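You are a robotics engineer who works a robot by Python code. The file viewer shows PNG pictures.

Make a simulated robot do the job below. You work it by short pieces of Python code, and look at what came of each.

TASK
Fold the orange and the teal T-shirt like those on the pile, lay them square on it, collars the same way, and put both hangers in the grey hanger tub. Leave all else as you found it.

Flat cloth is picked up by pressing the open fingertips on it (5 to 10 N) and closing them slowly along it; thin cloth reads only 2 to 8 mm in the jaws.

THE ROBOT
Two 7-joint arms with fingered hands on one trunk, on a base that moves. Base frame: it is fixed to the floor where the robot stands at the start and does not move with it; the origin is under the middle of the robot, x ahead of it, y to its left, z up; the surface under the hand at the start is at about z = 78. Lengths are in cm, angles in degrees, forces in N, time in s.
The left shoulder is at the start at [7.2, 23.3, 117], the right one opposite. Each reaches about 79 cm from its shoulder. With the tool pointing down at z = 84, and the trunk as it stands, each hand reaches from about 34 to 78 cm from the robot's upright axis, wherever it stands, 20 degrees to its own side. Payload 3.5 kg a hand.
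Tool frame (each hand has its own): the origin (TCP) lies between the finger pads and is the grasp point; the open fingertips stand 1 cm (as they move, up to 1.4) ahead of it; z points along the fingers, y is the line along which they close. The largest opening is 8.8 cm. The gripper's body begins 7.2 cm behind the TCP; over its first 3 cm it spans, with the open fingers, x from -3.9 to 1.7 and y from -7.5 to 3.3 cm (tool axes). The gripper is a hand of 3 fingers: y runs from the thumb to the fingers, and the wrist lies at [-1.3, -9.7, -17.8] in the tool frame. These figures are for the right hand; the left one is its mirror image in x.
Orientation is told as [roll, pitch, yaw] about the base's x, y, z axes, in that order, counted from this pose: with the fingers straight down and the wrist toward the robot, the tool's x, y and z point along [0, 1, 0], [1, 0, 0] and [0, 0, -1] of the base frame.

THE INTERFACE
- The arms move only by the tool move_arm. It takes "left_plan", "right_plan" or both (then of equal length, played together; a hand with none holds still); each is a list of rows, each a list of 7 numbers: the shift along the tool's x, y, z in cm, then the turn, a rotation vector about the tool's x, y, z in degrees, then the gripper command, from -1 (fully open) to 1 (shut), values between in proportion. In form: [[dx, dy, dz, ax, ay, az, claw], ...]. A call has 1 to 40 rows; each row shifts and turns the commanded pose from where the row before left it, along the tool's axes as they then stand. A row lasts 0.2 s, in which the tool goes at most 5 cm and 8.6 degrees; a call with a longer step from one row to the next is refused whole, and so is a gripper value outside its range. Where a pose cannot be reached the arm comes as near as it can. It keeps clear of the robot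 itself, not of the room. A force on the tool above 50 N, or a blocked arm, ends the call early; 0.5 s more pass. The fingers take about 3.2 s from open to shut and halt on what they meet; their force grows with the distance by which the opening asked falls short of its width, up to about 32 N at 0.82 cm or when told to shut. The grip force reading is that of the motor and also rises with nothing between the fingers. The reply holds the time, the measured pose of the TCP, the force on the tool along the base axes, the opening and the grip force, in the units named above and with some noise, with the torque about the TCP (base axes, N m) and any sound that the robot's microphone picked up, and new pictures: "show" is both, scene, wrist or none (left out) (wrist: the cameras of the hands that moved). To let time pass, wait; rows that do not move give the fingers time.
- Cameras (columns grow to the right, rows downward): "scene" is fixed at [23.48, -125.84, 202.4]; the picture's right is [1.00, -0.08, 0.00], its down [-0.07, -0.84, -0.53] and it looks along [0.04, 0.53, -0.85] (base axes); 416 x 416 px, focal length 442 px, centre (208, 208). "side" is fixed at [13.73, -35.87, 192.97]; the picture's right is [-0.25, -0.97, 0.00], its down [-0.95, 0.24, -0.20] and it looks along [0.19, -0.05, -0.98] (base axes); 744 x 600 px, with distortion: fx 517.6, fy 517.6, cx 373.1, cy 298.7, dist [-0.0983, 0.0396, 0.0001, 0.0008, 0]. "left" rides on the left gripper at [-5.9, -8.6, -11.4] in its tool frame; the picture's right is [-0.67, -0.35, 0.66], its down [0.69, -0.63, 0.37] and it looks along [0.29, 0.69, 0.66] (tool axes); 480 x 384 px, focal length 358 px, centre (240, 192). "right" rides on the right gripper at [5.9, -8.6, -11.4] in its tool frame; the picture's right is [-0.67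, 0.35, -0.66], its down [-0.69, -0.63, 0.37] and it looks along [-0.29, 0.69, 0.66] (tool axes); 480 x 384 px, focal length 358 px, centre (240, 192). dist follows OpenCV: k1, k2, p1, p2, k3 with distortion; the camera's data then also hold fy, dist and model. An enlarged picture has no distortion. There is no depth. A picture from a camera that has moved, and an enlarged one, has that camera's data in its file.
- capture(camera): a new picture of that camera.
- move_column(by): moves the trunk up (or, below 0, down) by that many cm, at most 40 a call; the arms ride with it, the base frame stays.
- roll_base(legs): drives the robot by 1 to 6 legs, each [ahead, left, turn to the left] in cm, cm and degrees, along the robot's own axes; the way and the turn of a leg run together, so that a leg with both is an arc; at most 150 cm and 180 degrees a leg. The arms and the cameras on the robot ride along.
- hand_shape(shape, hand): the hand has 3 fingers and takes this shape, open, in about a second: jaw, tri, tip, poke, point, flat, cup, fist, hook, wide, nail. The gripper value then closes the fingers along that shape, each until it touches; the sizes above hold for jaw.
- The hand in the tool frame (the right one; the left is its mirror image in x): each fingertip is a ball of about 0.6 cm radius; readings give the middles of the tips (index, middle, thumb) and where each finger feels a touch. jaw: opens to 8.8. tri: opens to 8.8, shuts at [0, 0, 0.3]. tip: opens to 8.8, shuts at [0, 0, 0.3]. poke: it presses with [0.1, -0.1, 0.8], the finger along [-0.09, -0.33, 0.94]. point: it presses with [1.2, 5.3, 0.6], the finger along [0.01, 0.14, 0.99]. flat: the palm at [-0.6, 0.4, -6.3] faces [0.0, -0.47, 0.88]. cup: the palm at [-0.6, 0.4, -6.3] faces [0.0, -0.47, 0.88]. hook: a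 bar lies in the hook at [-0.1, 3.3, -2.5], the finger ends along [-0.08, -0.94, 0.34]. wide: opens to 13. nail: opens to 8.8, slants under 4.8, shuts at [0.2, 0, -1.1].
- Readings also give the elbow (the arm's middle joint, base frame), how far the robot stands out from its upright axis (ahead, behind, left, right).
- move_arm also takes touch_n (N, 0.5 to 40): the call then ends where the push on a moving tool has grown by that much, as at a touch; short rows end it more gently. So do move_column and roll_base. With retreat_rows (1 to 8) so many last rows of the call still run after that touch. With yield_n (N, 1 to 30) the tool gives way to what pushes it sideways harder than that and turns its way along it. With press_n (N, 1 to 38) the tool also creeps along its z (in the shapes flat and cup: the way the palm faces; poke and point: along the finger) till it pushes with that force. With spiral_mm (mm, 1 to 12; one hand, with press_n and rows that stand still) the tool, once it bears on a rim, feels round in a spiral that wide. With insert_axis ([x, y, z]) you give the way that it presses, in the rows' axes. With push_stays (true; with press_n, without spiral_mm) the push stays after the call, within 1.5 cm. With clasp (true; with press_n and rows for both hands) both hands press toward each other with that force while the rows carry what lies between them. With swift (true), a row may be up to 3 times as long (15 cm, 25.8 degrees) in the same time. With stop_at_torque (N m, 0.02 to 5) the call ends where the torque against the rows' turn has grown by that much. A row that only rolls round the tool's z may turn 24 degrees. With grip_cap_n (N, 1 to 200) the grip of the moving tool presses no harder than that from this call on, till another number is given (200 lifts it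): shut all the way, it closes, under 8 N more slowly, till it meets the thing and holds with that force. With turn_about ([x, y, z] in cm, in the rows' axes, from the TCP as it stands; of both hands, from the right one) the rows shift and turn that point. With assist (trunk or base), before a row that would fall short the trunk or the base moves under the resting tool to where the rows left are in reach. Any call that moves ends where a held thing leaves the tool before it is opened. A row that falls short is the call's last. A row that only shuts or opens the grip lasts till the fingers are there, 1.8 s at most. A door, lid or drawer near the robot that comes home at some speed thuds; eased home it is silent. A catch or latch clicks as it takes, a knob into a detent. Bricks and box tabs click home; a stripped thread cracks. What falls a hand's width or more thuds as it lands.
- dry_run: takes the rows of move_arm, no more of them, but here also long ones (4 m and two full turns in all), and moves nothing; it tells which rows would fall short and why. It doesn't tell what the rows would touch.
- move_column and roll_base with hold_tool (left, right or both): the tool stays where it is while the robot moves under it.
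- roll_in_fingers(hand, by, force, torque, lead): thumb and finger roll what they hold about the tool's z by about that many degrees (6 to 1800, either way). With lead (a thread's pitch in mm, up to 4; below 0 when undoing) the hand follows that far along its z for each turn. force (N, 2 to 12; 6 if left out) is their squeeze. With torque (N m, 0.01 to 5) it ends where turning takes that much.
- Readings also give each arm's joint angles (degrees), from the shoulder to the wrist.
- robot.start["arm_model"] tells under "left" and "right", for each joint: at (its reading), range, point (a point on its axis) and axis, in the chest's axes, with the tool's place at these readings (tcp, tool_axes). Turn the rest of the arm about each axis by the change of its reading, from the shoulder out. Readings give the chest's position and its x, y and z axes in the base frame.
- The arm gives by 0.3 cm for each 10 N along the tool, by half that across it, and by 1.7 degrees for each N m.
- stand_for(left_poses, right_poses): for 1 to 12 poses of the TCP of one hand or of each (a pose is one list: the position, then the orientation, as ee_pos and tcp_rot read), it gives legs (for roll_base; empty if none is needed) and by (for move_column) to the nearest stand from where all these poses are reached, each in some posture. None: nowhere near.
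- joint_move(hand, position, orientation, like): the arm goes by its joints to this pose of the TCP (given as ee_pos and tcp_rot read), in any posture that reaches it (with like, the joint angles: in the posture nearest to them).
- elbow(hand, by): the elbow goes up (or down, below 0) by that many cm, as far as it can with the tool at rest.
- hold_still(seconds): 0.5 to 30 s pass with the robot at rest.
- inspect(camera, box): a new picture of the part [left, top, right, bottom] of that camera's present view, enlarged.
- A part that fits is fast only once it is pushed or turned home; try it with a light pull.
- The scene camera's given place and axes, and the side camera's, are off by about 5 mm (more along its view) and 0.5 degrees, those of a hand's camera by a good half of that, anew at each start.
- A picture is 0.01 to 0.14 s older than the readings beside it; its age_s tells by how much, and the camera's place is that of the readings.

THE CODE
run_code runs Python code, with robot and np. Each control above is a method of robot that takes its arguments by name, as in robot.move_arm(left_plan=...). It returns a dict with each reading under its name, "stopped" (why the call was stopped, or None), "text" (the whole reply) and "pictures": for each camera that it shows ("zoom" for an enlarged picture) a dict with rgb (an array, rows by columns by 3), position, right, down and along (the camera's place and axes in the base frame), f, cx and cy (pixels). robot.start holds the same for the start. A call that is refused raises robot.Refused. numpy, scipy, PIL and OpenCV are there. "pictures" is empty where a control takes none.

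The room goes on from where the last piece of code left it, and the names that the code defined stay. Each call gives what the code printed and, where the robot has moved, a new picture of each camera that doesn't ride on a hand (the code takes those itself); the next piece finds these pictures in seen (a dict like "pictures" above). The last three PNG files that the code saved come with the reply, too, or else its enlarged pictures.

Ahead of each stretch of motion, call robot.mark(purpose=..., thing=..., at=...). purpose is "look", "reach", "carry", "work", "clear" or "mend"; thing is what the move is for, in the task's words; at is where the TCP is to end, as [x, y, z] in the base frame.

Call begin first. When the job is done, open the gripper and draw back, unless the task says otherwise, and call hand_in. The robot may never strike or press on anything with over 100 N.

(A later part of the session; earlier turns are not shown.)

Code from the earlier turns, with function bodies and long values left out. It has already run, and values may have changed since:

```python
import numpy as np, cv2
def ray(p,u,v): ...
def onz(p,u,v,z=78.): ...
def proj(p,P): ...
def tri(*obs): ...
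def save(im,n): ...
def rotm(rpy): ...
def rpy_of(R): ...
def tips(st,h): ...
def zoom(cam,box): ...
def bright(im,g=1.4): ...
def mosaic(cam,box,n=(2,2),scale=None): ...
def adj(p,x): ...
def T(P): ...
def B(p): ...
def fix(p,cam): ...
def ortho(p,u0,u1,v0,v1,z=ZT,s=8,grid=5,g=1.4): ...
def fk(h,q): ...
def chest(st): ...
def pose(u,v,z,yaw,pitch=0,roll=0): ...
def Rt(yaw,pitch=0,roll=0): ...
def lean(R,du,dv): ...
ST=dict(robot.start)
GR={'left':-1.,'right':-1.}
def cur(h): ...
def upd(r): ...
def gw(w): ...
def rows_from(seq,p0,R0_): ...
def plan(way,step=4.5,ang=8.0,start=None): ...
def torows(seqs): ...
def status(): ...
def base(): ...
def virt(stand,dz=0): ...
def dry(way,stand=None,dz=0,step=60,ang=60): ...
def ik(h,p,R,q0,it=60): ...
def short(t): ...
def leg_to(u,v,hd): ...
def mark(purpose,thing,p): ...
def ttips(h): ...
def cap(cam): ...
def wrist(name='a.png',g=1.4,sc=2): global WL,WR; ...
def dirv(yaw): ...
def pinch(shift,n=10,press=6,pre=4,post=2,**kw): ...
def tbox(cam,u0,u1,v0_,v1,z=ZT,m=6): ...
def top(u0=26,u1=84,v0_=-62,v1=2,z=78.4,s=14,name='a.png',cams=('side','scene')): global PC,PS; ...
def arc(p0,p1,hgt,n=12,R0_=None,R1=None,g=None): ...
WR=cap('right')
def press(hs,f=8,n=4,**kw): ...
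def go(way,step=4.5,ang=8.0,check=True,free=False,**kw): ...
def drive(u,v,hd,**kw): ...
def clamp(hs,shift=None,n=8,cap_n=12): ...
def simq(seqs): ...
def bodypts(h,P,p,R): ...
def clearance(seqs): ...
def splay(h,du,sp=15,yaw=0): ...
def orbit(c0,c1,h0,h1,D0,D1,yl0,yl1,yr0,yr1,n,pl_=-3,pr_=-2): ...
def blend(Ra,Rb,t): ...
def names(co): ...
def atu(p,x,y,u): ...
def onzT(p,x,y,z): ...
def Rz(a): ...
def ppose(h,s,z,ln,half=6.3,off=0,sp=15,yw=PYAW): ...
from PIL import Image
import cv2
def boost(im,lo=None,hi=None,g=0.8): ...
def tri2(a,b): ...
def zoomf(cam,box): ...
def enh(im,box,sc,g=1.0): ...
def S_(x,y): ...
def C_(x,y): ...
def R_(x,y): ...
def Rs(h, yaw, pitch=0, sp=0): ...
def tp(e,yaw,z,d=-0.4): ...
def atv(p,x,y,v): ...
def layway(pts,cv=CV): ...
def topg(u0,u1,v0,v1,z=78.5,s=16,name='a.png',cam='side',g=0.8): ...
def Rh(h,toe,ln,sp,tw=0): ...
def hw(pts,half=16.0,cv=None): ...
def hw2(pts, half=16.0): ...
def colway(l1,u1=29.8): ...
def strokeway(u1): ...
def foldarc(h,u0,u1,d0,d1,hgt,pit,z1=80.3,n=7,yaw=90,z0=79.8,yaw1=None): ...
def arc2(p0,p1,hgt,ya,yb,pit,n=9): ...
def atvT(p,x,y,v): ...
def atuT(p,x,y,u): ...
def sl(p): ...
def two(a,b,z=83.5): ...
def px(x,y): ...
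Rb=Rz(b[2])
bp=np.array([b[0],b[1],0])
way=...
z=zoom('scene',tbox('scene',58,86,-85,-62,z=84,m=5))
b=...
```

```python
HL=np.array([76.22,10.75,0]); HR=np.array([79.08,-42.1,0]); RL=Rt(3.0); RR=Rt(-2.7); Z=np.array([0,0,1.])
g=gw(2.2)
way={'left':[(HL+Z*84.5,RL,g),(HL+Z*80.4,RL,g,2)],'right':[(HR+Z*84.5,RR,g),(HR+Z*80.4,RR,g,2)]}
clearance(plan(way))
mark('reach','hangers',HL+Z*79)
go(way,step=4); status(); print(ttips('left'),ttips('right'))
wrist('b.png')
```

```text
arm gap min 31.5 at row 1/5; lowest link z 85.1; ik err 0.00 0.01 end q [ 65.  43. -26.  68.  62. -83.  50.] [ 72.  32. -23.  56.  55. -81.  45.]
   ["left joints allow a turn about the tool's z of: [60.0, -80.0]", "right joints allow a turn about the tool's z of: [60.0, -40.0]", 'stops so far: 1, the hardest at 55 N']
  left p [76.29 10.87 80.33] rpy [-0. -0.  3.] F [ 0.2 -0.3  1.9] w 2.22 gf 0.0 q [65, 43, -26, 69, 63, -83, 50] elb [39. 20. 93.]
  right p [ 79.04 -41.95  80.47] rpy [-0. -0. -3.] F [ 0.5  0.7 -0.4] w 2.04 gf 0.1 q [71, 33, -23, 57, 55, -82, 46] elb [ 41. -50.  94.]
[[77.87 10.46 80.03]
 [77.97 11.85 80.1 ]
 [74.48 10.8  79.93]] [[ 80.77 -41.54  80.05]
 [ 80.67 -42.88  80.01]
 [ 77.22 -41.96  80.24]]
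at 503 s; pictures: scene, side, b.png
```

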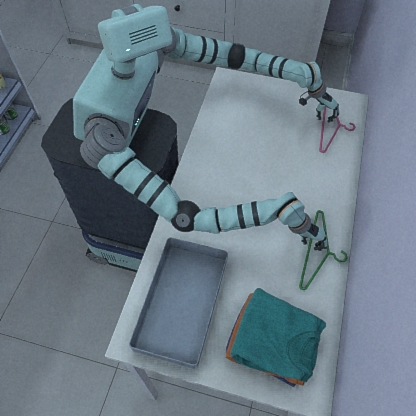

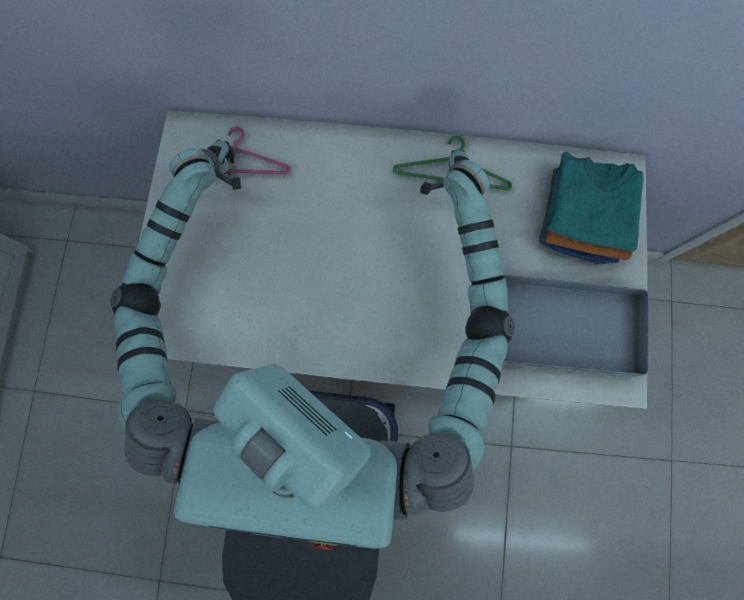

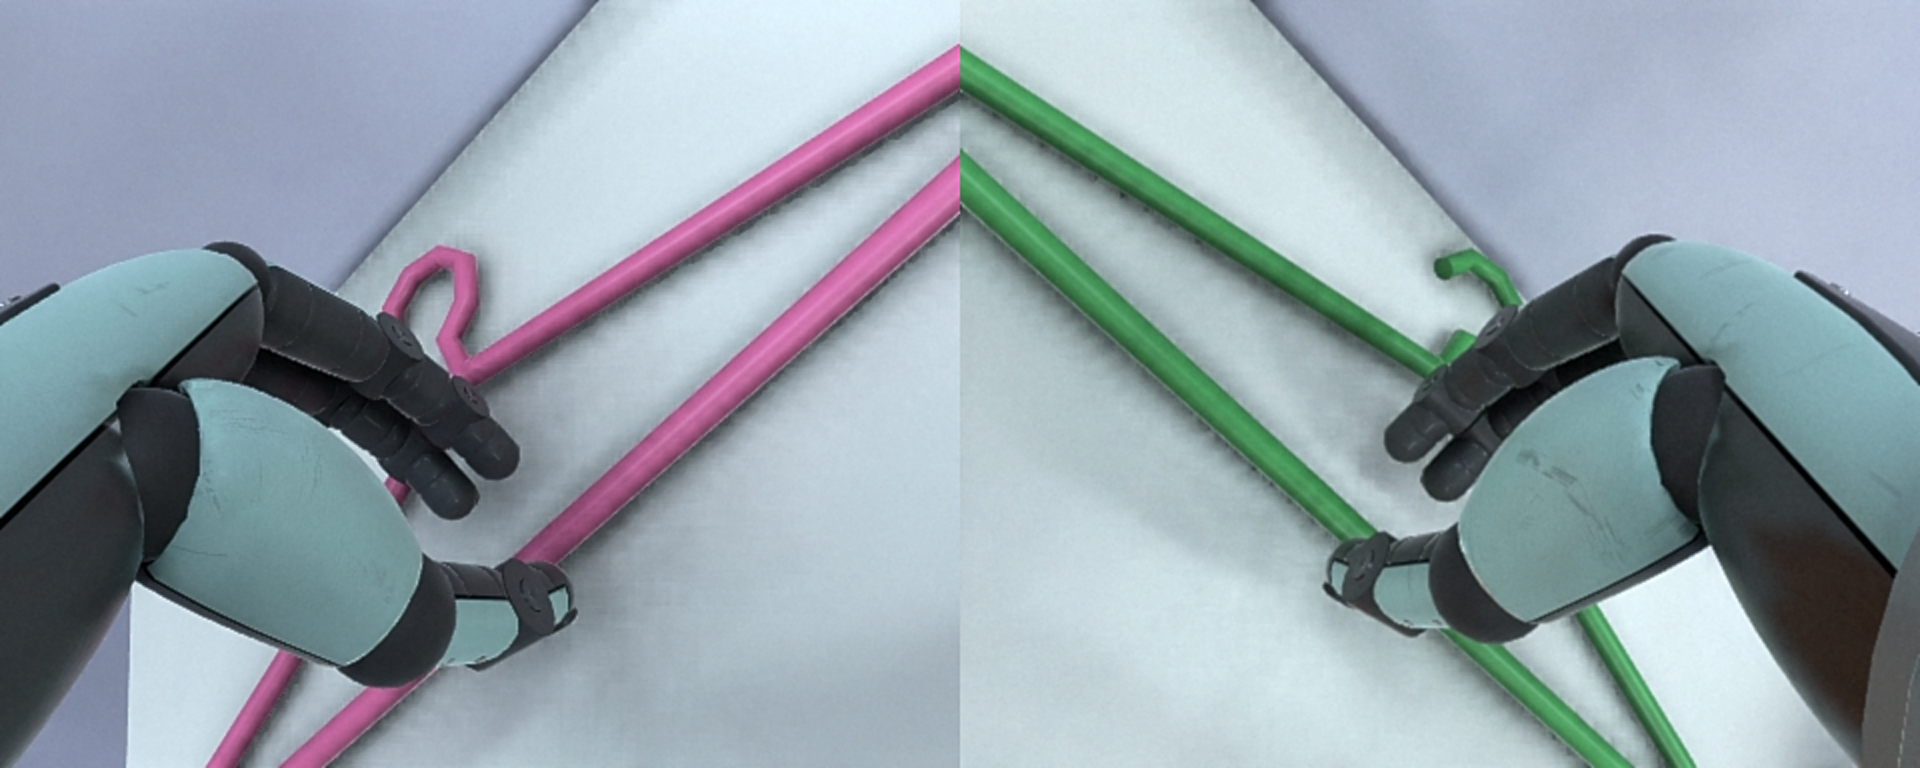

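```python
for n,p,x,y in [('pink bar',WL,560,545),('pink bar',WL,800,326),('green bar',WR,1345-960,523),('green bar',WR,1100-960,298)]:
    print(n,onzT(p,x/2,y/2,78.48).round(2))
go({'left':[(HL+Z*79.2,RL,g,2)],'right':[(HR+Z*79.2,RR,g,2)]})
pinch({'left':0,'right':0},n=4,pre=3,post=4,press=3,grip_cap_n=9)
status(); print(ttips('left'),ttips('right'))
wrist('a.png')
if min(ST['left_grip_width'],ST['right_grip_width'])>0.3:
    mark('carry','hangers',[42,-69.7,80])
    go({'left':[(HL+Z*82,RL,None,4)],'right':[(HR+Z*82,RR,None,4)]}); status(); wrist('b.png')
```

```text
pink bar [76.12 10.96 78.48]
pink bar [76.6   4.04 78.48]
green bar [ 79.05 -41.49  78.48]
green bar [ 79.47 -34.44  78.48]
   ["left joints allow a turn about the tool's z of: [60.0, -80.0]", "right joints allow a turn about the tool's z of: [50.0, -40.0]", 'stops so far: 1, the hardest at 55 N']
['t: 507.6', 'left_touch: [[-0.51, 0.4, 0.45], [0.96, 0.38, 0.47], [0.0, -0.33, 0.41]]', 'right_touch: [[0.69, 0.81, 0.78], [-0.99, 0.5, 0.47], [0.13, -0.35, 0.36]]', "left joints allow a turn about the tool's z of: [60.0, -80.0]", "right joints allow a turn about the tool's z of: [50.0, -40.0]", 'stops so far: 1, the hardest at 55 N'] None
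  left p [76.13 10.76 79.02] rpy [-0. -0.  3.] F [-1.   0.8  2.2] w 0.78 gf 5.1 q [64, 42, -26, 69, 61, -81, 50] elb [39. 20. 93.]
  right p [ 79.12 -42.1   78.9 ] rpy [ 0. -0. -3.] F [1.9 0.5 3.8] w 1.18 gf 4.8 q [70, 32, -23, 56, 54, -78, 44] elb [ 41. -50.  93.]
[[77.04 10.43 78.79]
 [76.86 11.71 78.63]
 [75.49 10.74 78.82]] [[ 80.09 -41.58  78.62]
 [ 80.1  -43.04  78.71]
 [ 78.45 -42.05  78.91]]
STOPPED stopped in row 3 (left hand): the held thing left the tool; the commanded pose is now the measured one ['stopped in row 3 (left hand): the held thing left the tool; the commanded pose is now the measured one']
Traceback (most recent call last):
  File "code189", line 9, in <module>
    go({'left':[(HL+Z*82,RL,None,4)],'right':[(HR+Z*82,RR,None,4)]}); status(); wrist('b.png')
    ~~^^^^^^^^^^^^^^^^^^^^^^^^^^^^^^^^^^^^^^^^^^^^^^^^^^^^^^^^^^^^^^
  File "code36", line 24, in go
    raise RuntimeError('stopped')
RuntimeError: stopped
at 509 s; pictures: scene, side, a.png
```

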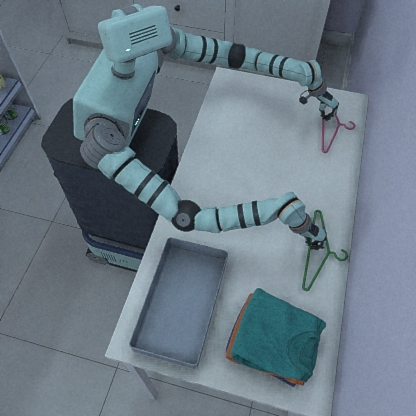

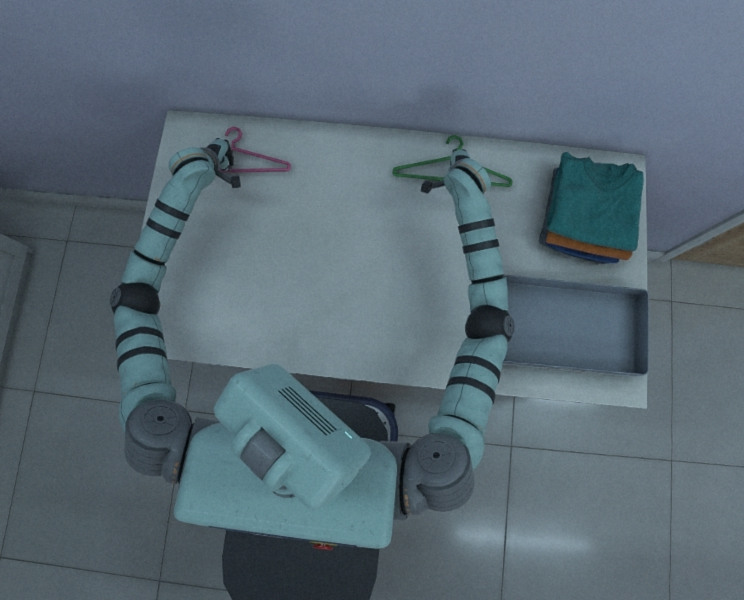

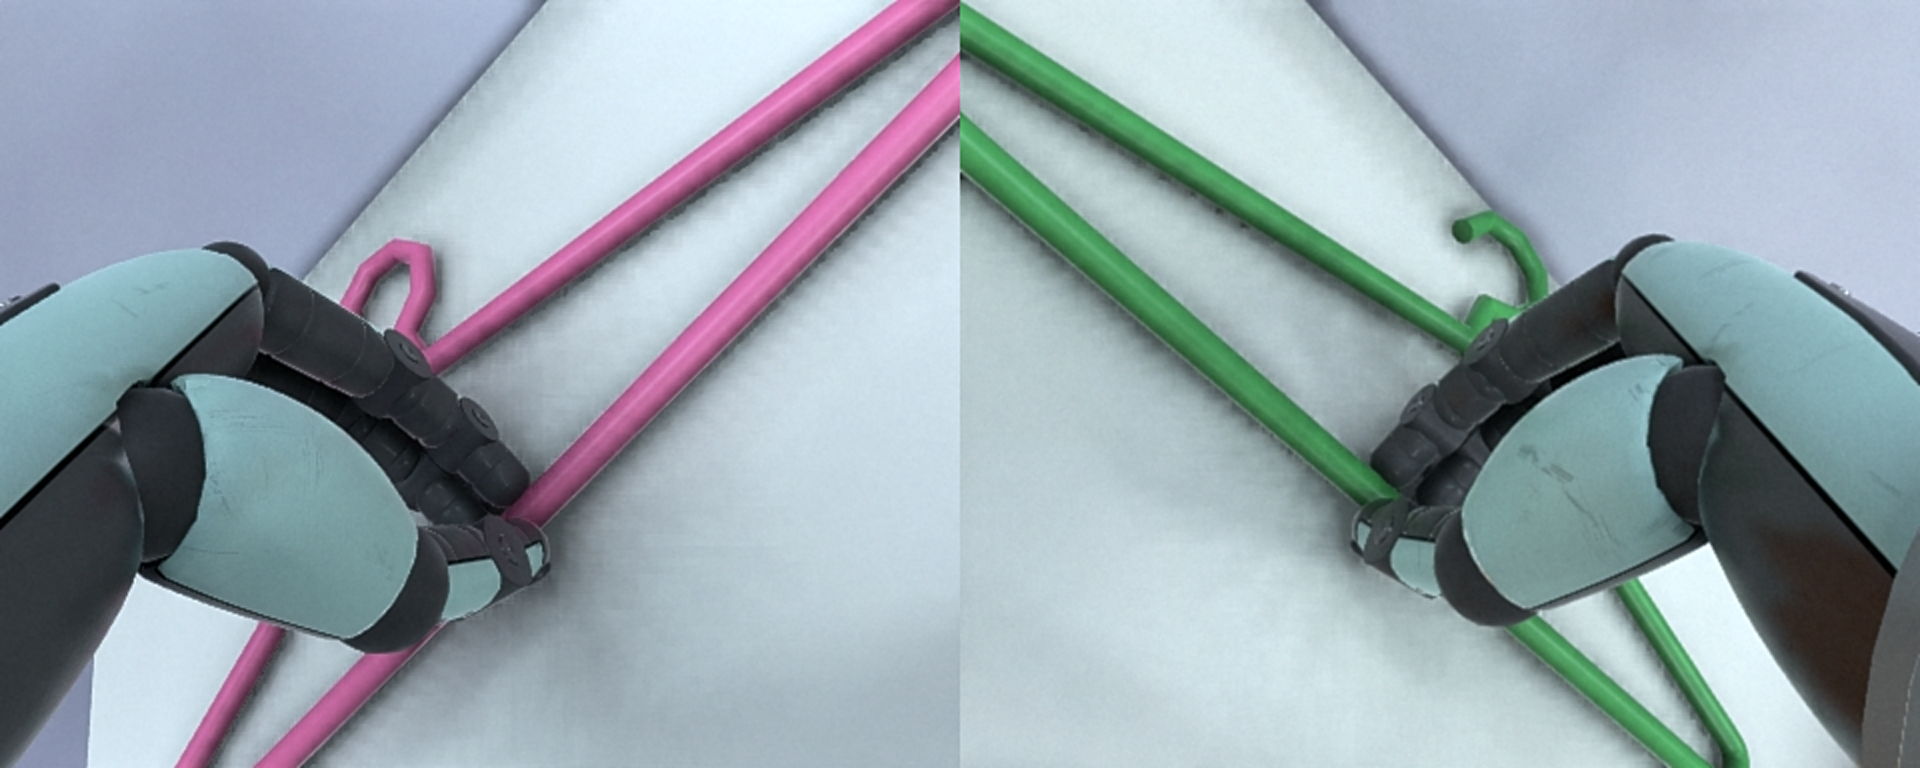

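```python
status(); print(ST['text']); wrist('b.png')
z=zoom('scene',tbox('scene',72,92,-58,-26,z=80,m=3)); save(cv2.resize(bright(z['rgb'],1.5),None,fx=2,fy=2,interpolation=cv2.INTER_CUBIC),'c.png')
```

```text
left p [76.3  10.77 81.06] rpy [-0. -0.  3.] F [-0.7 -0.2  1.4] w 0.0 gf 1.3 q [65, 43, -26, 70, 63, -84, 51] elb [39. 20. 94.]
  right p [ 79.05 -42.16  80.8 ] rpy [-0.  0. -3.] F [ 2.3  1.2 -1.7] w 0.0 gf 0.4 q [72, 32, -22, 57, 55, -83, 46] elb [ 42. -50.  94.]
t: 508.6
left_ee_pos: [75.32, -16.25, 81.06]
left_tcp_rot: [-0.1, -0.1, -17.3]
left_ft_force: [-0.7, 0.0, 1.4]
left_moment: [0.06, 0.01, 0.06]
left_grip_width: 0.0
left_gripper_force: 1.3
left_shape: jaw
left_fingertips: [[-0.51, 0.55, 0.48], [1.01, 0.34, 0.46], [-0.03, -0.51, 0.28]]
left_joint angles: [65.1, 43.3, -25.7, 69.9, 63.2, -84.1, 50.9]
left_elbow: [43.9, 5.5, 93.6]
right_ee_pos: [59.62, -66.87, 80.8]
right_tcp_rot: [-0.3, 0.4, -23.3]
right_ft_force: [2.6, 0.3, -1.7]
right_moment: [0.02, 0.27, -0.03]
right_grip_width: 0.0
right_gripper_force: 0.4
right_shape: jaw
right_fingertips: [[0.42, 0.64, 0.33], [-0.87, 0.66, 0.37], [-0.03, -0.6, 0.27]]
right_joint angles: [71.7, 32.5, -22.1, 57.0, 55.1, -83.0, 46.1]
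right_elbow: [21.7, -61.2, 94.0]
left joints allow a turn about the tool's z of: [60.0, -80.0]
right joints allow a turn about the tool's z of: [60.0, -40.0]
trunk travel left (down, up): [-14.1, 31.4]
robot x, y, heading: [-1.57, -17.76, -20.9]
stands out: [79.0, 25.0, 46.0, 40.0]
chest position: [3.09, -19.68, 105.63]
chest axes: [[0.9031, -0.3407, -0.2614], [0.3529, 0.9357, -0.0003], [0.2447, -0.092, 0.9652]]
stops so far: 1, the hardest at 55 N
stopped in row 3 (left hand): the held thing left the tool; the commanded pose is now the measured one
at 509 s; pictures: b.png, c.png
```

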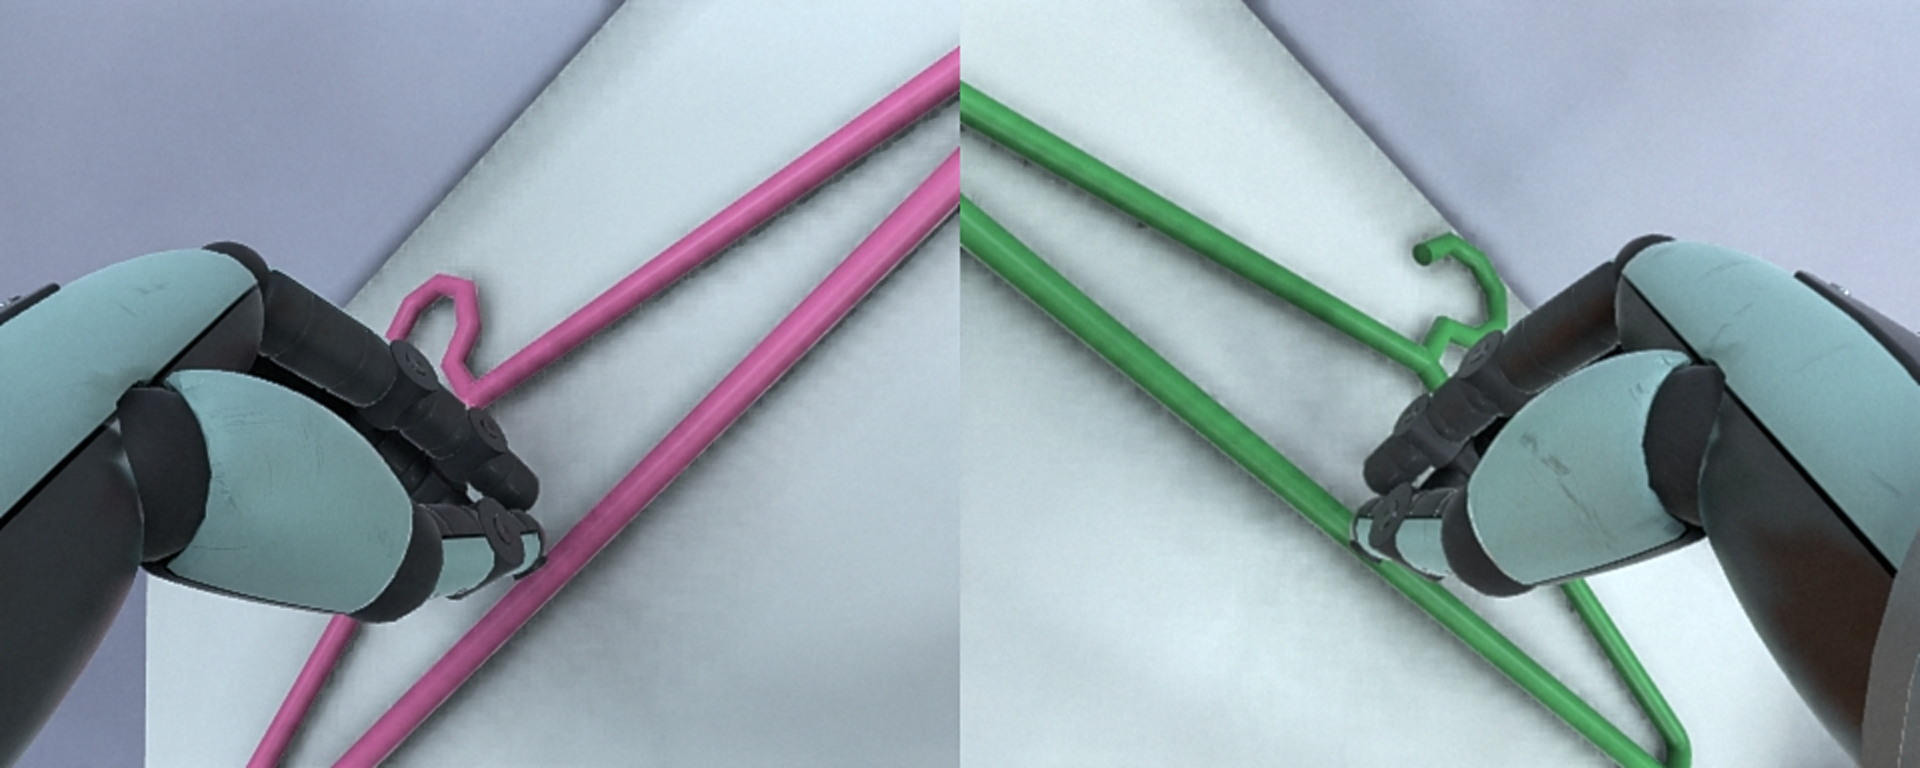

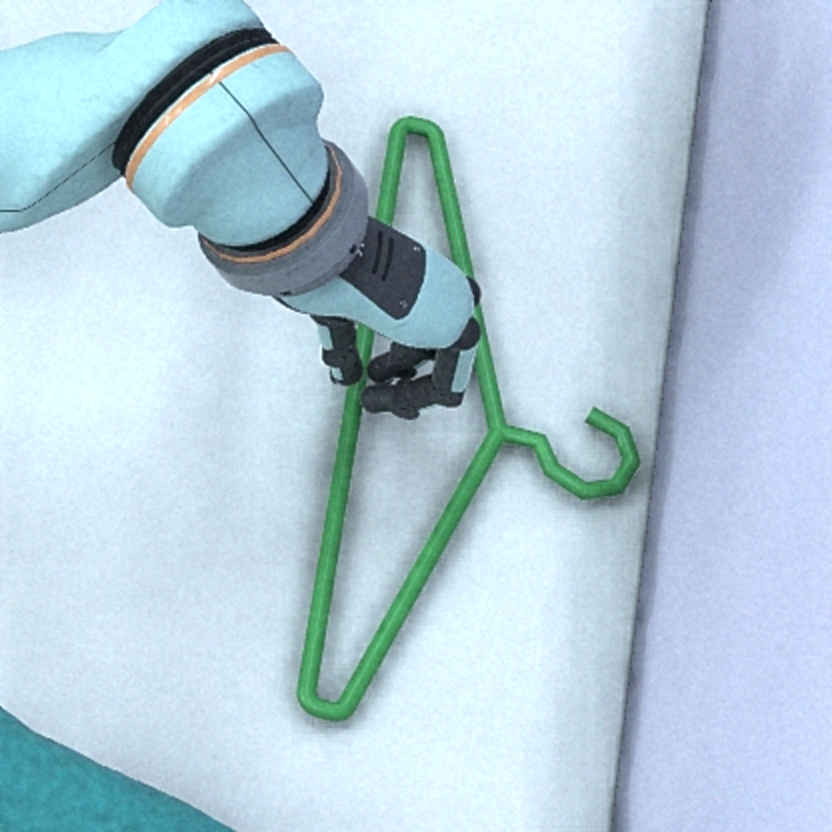

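```python
pts={}
for n,p,xy in [('pink',WL,[(600,522),(900,232),(400,712)]),('green',WR,[(1300-960,490),(1000-960,245),(1600-960,733)])]:
    P=np.array([onzT(p,x/2,y/2,78.48) for x,y in xy]); k,c=np.polyfit(P[:,1],P[:,0],1); pts[n]=(k,c); print(n,P.round(2),'yaw',-np.degrees(np.arctan(k)))
print('neck',onzT(WL,474/2,395/2,78.48),onzT(WR,(1428-960)/2,367/2,78.48))
mark('mend','hangers',HL+Z*78)
for h in ('left','right'):
    r=upd(robot.hand_shape(shape='nail',hand=h)); GR[h]=-1.
status(); print(ST['left_fingertips'],ST['right_fingertips'])
```

```text
pink [[76.38 10.04 78.48]
 [77.31  1.3  78.48]
 [75.67 17.43 78.48]] yaw 5.813914116080212
green [[ 79.16 -40.48  78.48]
 [ 79.2  -32.73  78.48]
 [ 79.16 -51.66  78.48]] yaw -0.12663538377257885
neck [82.33 11.66 78.48] [ 84.95 -41.96  78.48]
  left p [76.28 10.76 81.02] rpy [-0. -0.  3.] F [-0.7 -0.2  1.3] w 8.81 gf 0.0 q [65, 43, -26, 70, 63, -84, 51] elb [39. 20. 94.]
  right p [ 79.06 -42.18  80.83] rpy [-0.  0. -3.] F [ 1.9  1.3 -1.6] w 8.14 gf 0.0 q [72, 33, -22, 57, 55, -83, 46] elb [ 42. -50.  94.]
[[-0.04, 4.91, 0.25], [0.63, -0.29, -4.0], [0.0, -4.89, 0.1]] [[0.12, 4.7, 0.37], [-0.7, -0.57, -3.75], [-0.19, -4.79, 0.19]]
at 510 s; pictures: scene, side
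```

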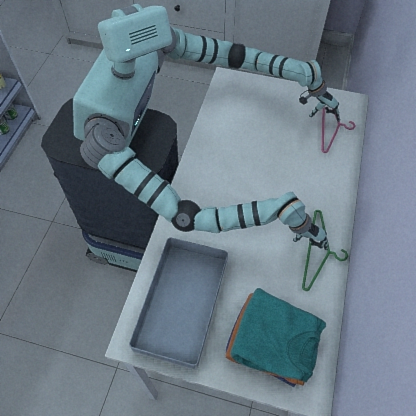

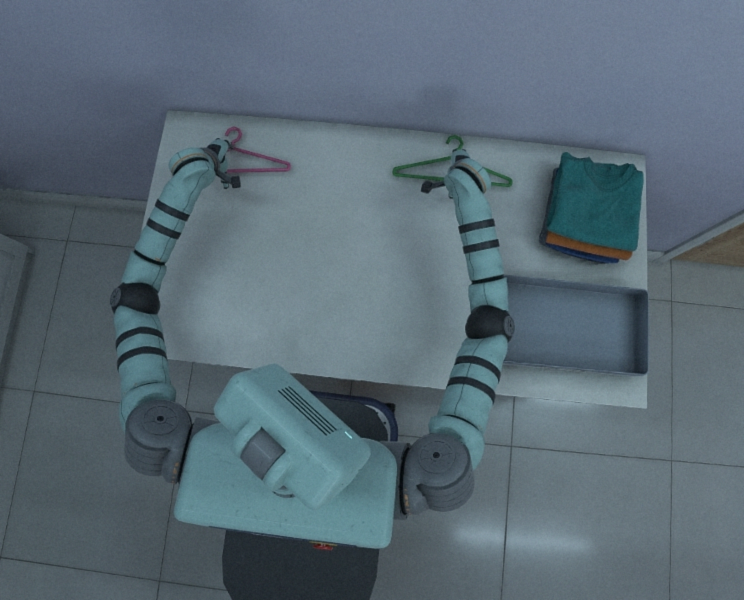

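```python
HL=np.array([76.3,10.85,0]); HR=np.array([79.15,-42.1,0]); RL=Rt(5.8); RR=Rt(-0.1)
g=gw(1.9)
go({'left':[(HL+Z*80.6,RL,g,12),(HL+Z*80.0,RL,g,2)],'right':[(HR+Z*80.6,RR,g,12),(HR+Z*80.0,RR,g,2)]})
status(); print(ST['left_fingertips'],ST['right_fingertips']); print(ttips('left'),ttips('right')); wrist('b.png')
```

```text
["left joints allow a turn about the tool's z of: [60.0, -70.0]", "right joints allow a turn about the tool's z of: [60.0, -40.0]", 'stops so far: 1, the hardest at 55 N']
  left p [76.26 10.91 80.12] rpy [-0. -0.  6.] F [-0.9  0.5  1.5] w 1.92 gf 0.1 q [64, 43, -26, 70, 61, -84, 54] elb [39. 20. 93.]
  right p [ 79.22 -42.08  79.99] rpy [-0.  0. -0.] F [ 0.2  0.2 -0.1] w 1.92 gf 0.1 q [71, 32, -22, 56, 56, -80, 42] elb [ 41. -50.  94.]
[[-0.15, 1.4, -1.06], [0.83, -0.21, -3.91], [-0.16, -1.63, -1.25]] [[0.21, 1.49, -1.03], [-0.79, -0.3, -4.03], [0.2, -1.68, -1.21]]
[[77.67 10.91 81.19]
 [75.96 11.72 84.03]
 [74.65 10.59 81.36]] [[ 80.71 -41.87  81.02]
 [ 78.92 -42.85  84.02]
 [ 77.54 -41.86  81.2 ]]
at 514 s; pictures: scene, side, b.png
```

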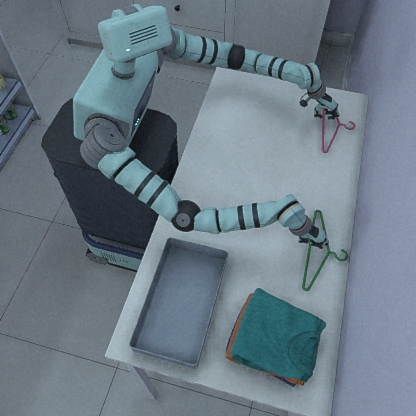

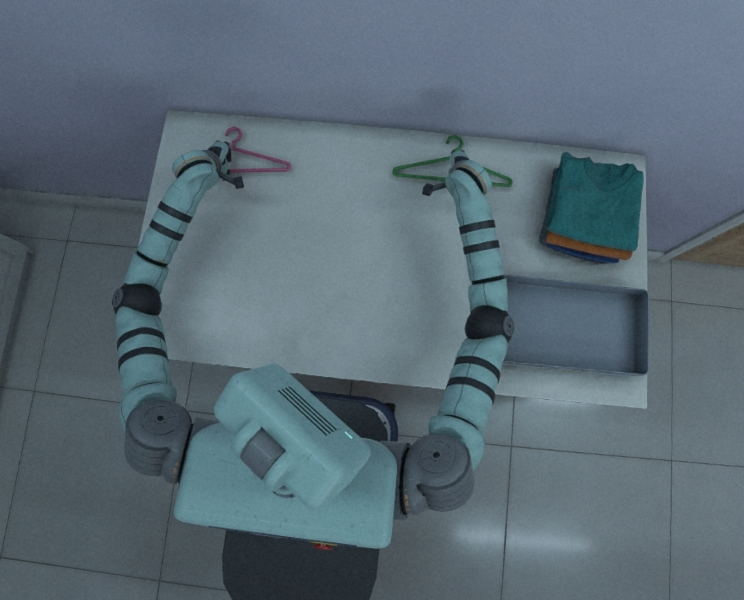

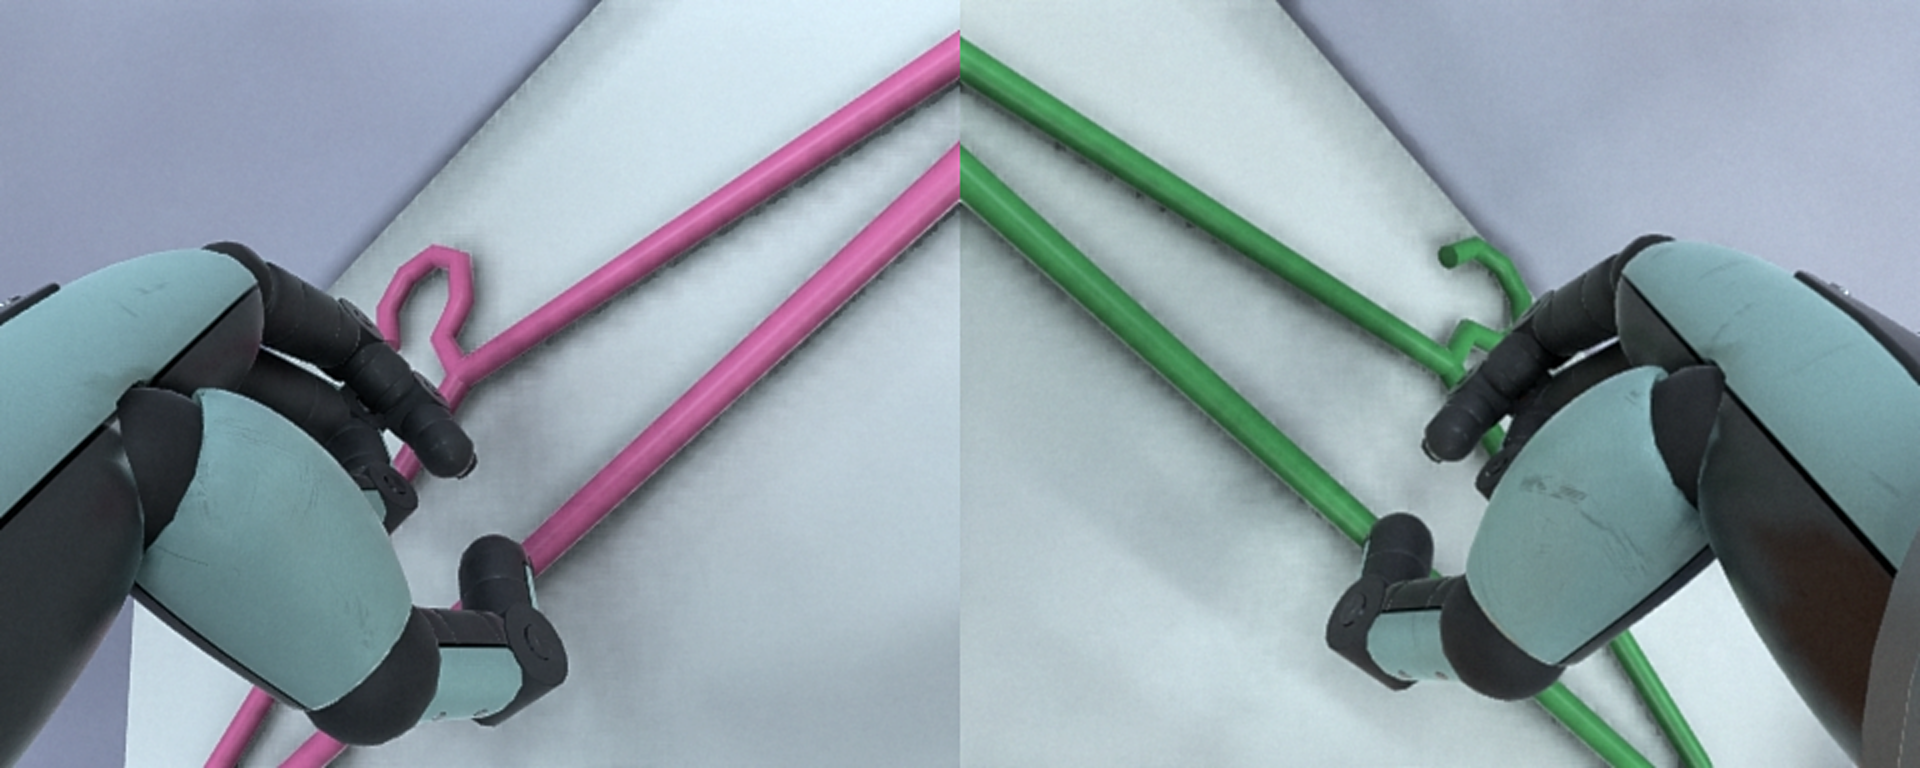

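```python
HL=np.array([76.4,11.0,0]); HR=np.array([79.24,-42.3,0])
go({'left':[(HL+Z*78.0,RL,g,3)],'right':[(HR+Z*78.0,RR,g,3)]})
r=press(['left','right'],3,5); status(); print([l for l in r['text'].split('\n') if 'touch' in l])
rows=[[0,0,0,0,0,0,1.]]*7
r=upd(robot.move_arm(left_plan=rows,right_plan=rows,press_n=3,grip_cap_n=5)); GR['left']=GR['right']=1.
status(); print([l for l in r['text'].split('\n') if 'touch' in l or 'fingertips' in l],r['stopped'])
wrist('a.png')
```

```text
["left joints allow a turn about the tool's z of: [60.0, -70.0]", "right joints allow a turn about the tool's z of: [50.0, -40.0]", 'stops so far: 1, the hardest at 55 N']
  left p [76.42 11.05 77.78] rpy [-0.  0.  6.] F [-0.4  0.6  1.3] w 1.92 gf 0.2 q [64, 41, -27, 67, 59, -80, 52] elb [39. 20. 92.]
  right p [ 79.2  -42.21  77.47] rpy [ 0. -0.  0.] F [-0.2  0.9  2.7] w 1.96 gf 0.1 q [70, 32, -23, 54, 54, -75, 39] elb [ 41. -50.  93.]
['right_touch: [[0.48, 1.17, -0.54], -, [0.15, -1.53, -0.56]]']
  left p [76.38 11.01 77.75] rpy [-0.  0.  6.] F [-0.5  0.6  2.8] w 0.33 gf 5.5 q [64, 41, -27, 67, 59, -80, 52] elb [39. 20. 92.]
  right p [ 79.2  -42.26  77.43] rpy [ 0. -0.  0.] F [-0.6  1.   2.4] w 0.55 gf 4.8 q [70, 32, -23, 53, 54, -75, 39] elb [ 41. -50.  93.]
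['left_fingertips: [[-0.33, 0.52, -0.98], [0.69, -0.23, -4.82], [-0.19, -0.96, -1.2]]', 'left_touch: [[0.01, 0.25, -0.62], -, [0.12, -0.61, -0.63]]', 'right_fingertips: [[0.31, 0.64, -1.13], [-0.71, -0.3, -4.65], [0.15, -0.97, -1.24]]', 'right_touch: [[0.31, 0.47, -0.82], -, [0.13, -0.47, -1.11]]'] None
at 519 s; pictures: scene, side, a.png
```

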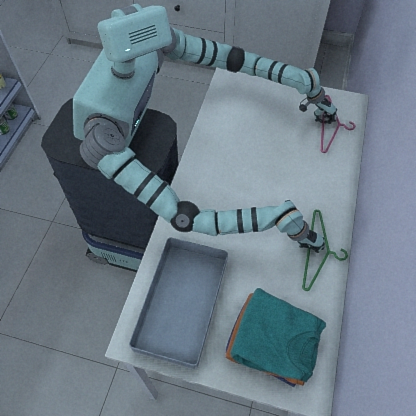

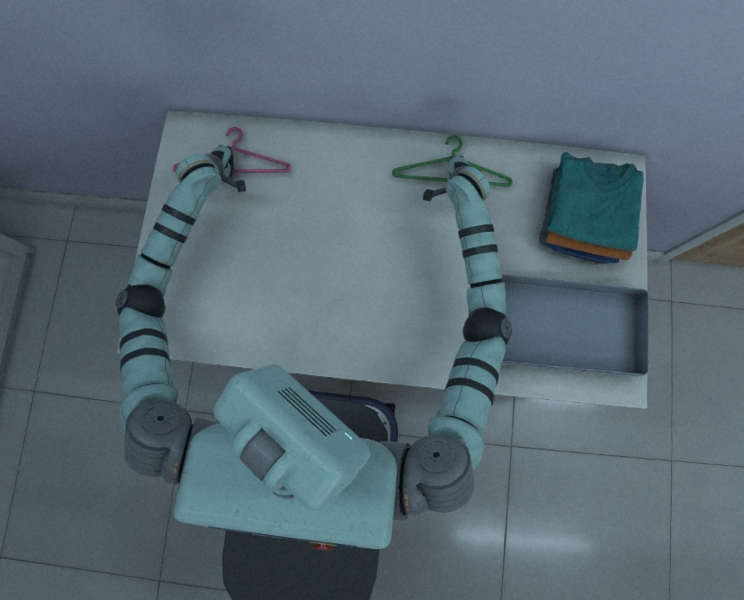

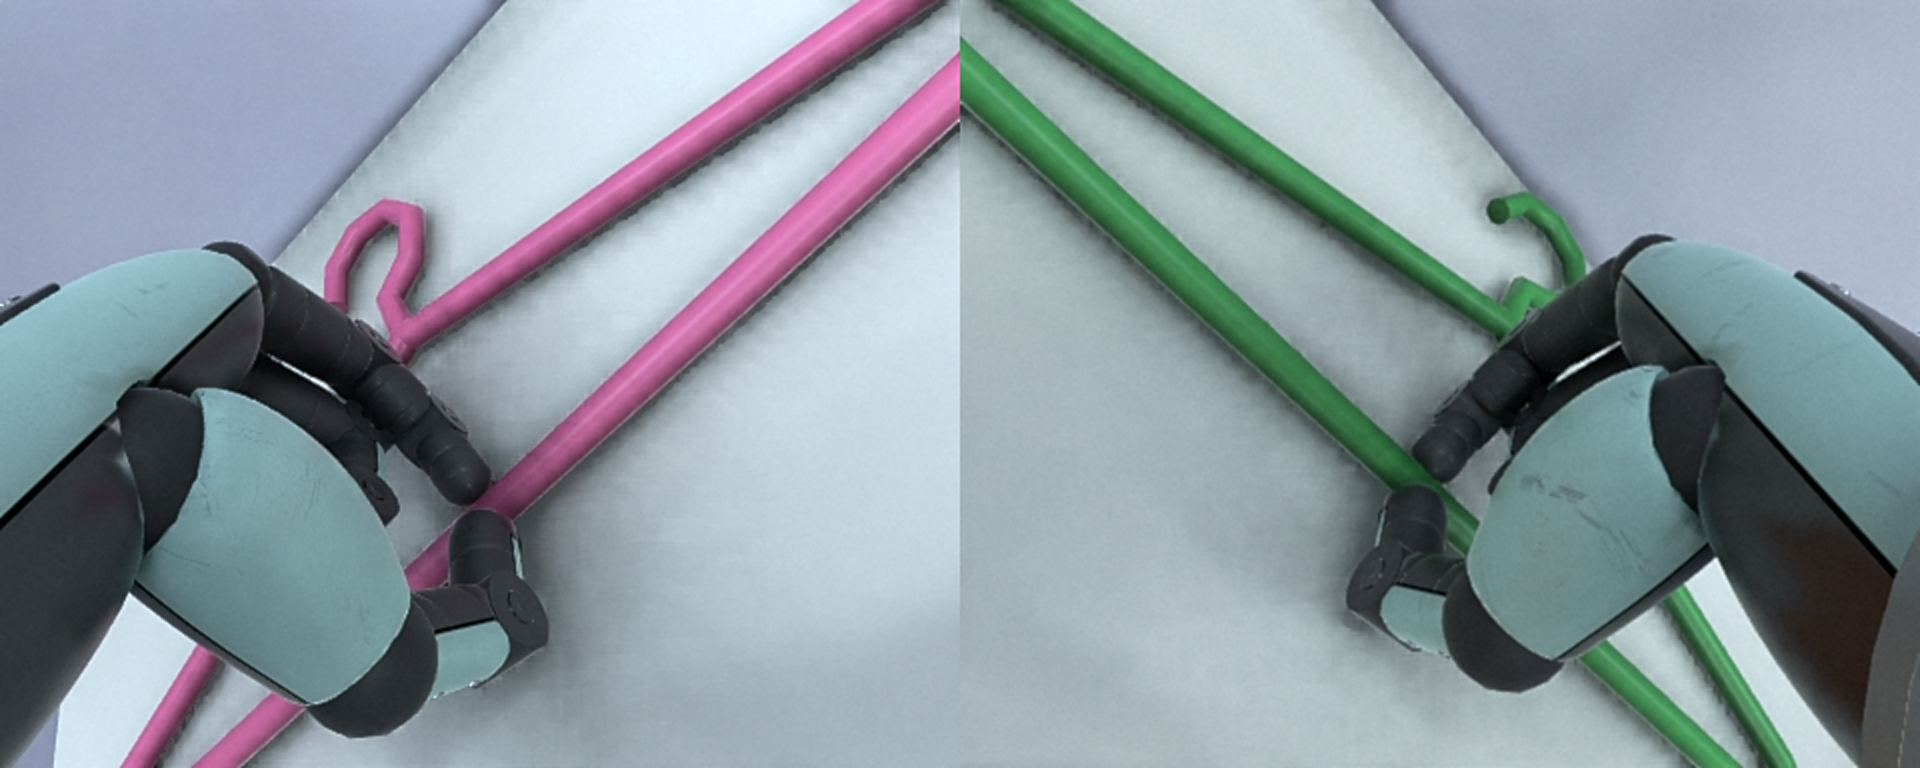

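```python
p,R=cur('right')
try:
    go({'right':[(p+Z*4.0,R,None,5)]})
except RuntimeError as e: print(e)
status(); print([l for l in ST['text'].split('\n') if 'touch' in l or 'fingertips' in l])
wrist('b.png')
z=zoom('scene',tbox('scene',72,92,-58,-26,z=80,m=3)); save(cv2.resize(bright(z['rgb'],1.5),None,fx=2,fy=2,interpolation=cv2.INTER_CUBIC),'c.png')
```

```text
["right joints allow a turn about the tool's z of: [60.0, -40.0]", 'stops so far: 1, the hardest at 55 N']
  left p [76.4  11.01 77.75] rpy [-0.  0.  6.] F [-0.6  0.6  2.9] w 0.33 gf 5.4 q [64, 41, -27, 67, 59, -80, 52] elb [39. 20. 92.]
  right p [ 79.22 -42.27  81.34] rpy [0. 0. 0.] F [ 0.2  2.6 -1.5] w 0.44 gf 4.4 q [72, 33, -21, 57, 57, -82, 42] elb [ 42. -50.  94.]
['left_fingertips: [[-0.33, 0.52, -0.98], [0.69, -0.23, -4.82], [-0.19, -0.96, -1.2]]', 'left_touch: [[-0.07, 0.2, -0.64], -, [0.05, -0.66, -0.63]]', 'right_fingertips: [[0.31, 0.64, -1.13], [-0.68, -0.25, -4.83], [0.23, -0.9, -1.16]]', 'right_touch: [[0.21, 0.2, -0.78], -, [0.22, -0.44, -1.05]]']
at 520 s; pictures: scene, side, b.png, c.png
```

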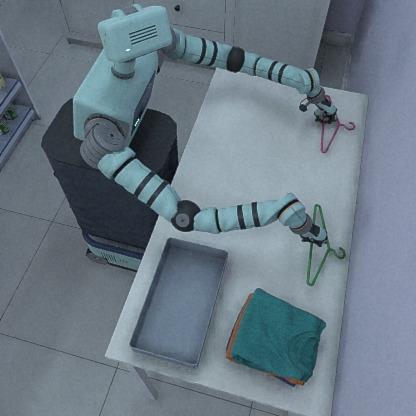

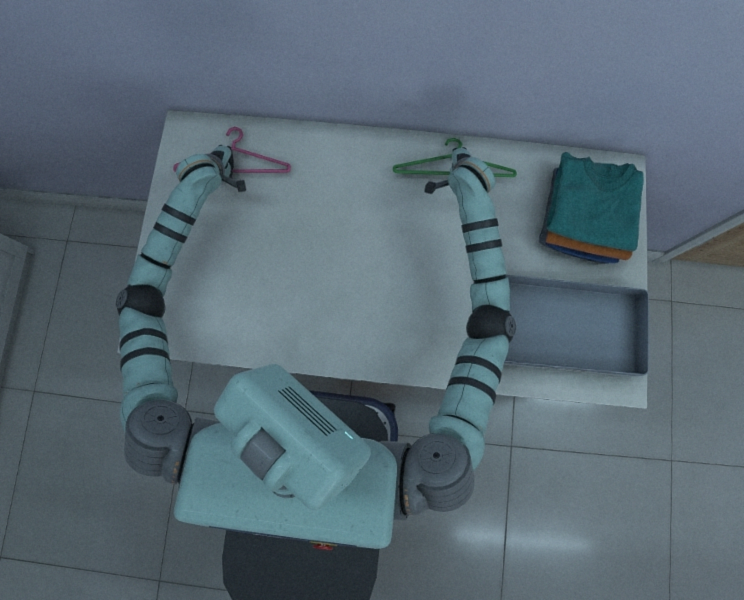

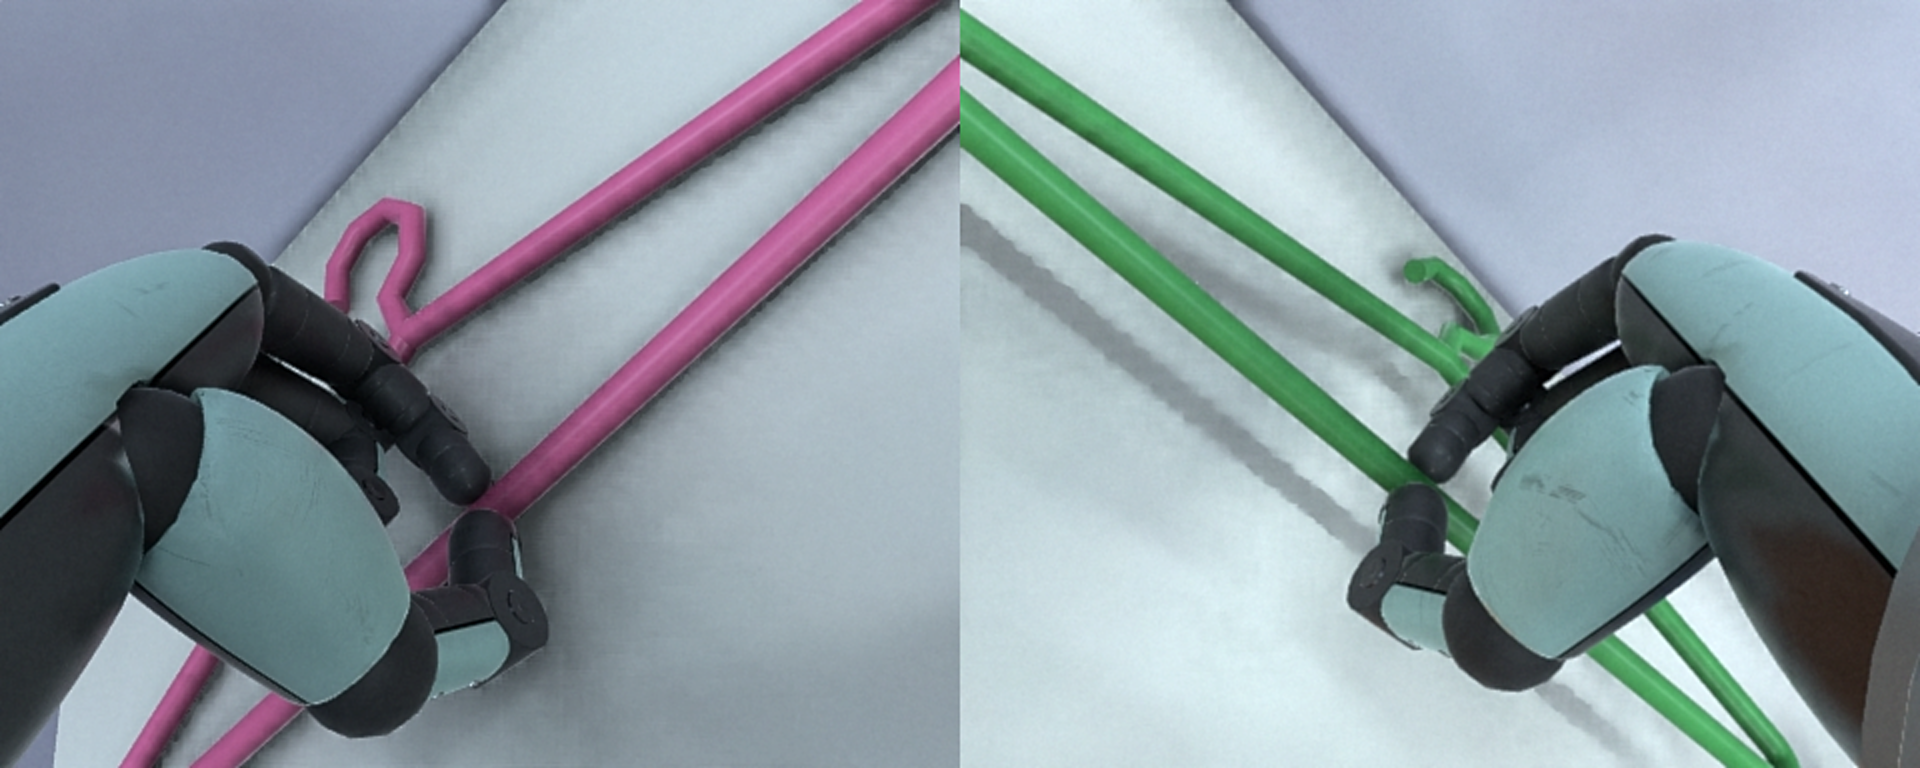

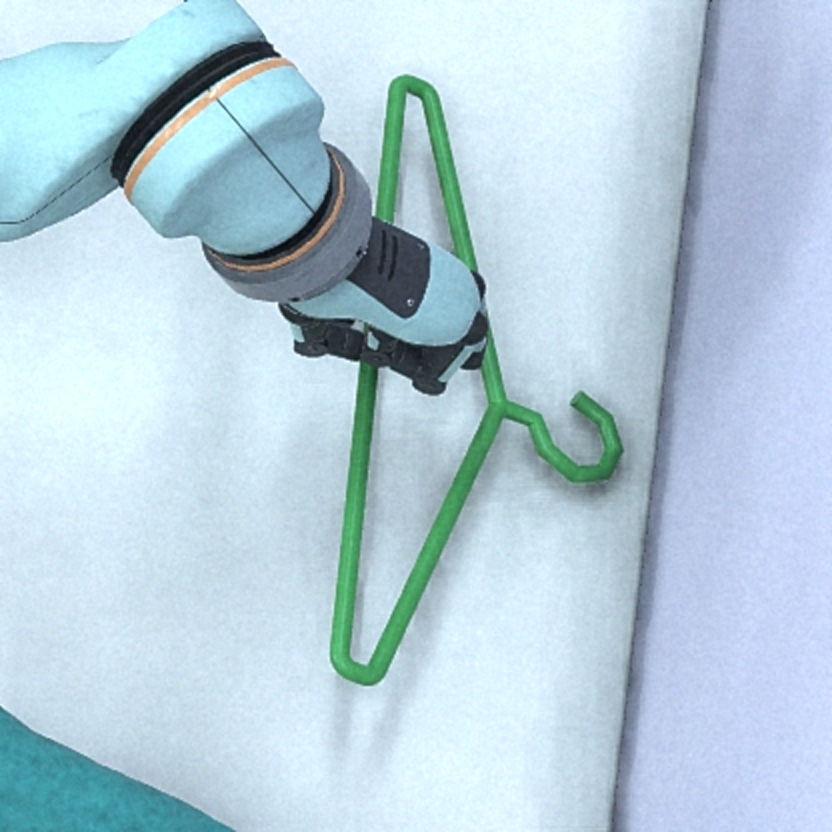

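```python
mark('mend','hangers',[79,-42.3,81])
p,R=cur('right')
go({'right':[([p[0],p[1],77.7],R,None,4)]},free=True)
pl,Rl=cur('left'); pr,Rr=cur('right')
go({'left':[(pl,Rl,gw(1.9),4),([77.5,11.6,81.5],Rt(10),gw(2.6),3)],'right':[(pr,Rr,gw(1.9),4),([80.3,-41.3,81.5],Rt(5),gw(2.6),3)]},free=True)
for h in ('left','right'):
    r=upd(robot.hand_shape(shape='jaw',hand=h)); GR[h]=-1.
status(); wrist('b.png')
```

```text
["right joints allow a turn about the tool's z of: [60.0, -40.0]", 'stops so far: 1, the hardest at 55 N']
   ["left joints allow a turn about the tool's z of: [60.0, -60.0]", "right joints allow a turn about the tool's z of: [50.0, -30.0]", 'stops so far: 1, the hardest at 55 N']
  left p [77.49 11.53 81.43] rpy [ 0.  0. 10.] F [-0.7  0.5 -0.2] w 8.21 gf 0.0 q [68, 42, -26, 66, 60, -86, 56] elb [40. 19. 94.]
  right p [ 80.31 -41.26  81.47] rpy [-0.  0.  5.] F [-1.5  0.2  1.2] w 7.92 gf 0.1 q [75, 31, -21, 50, 58, -78, 33] elb [ 42. -49.  95.]
at 526 s; pictures: scene, side, b.png
```

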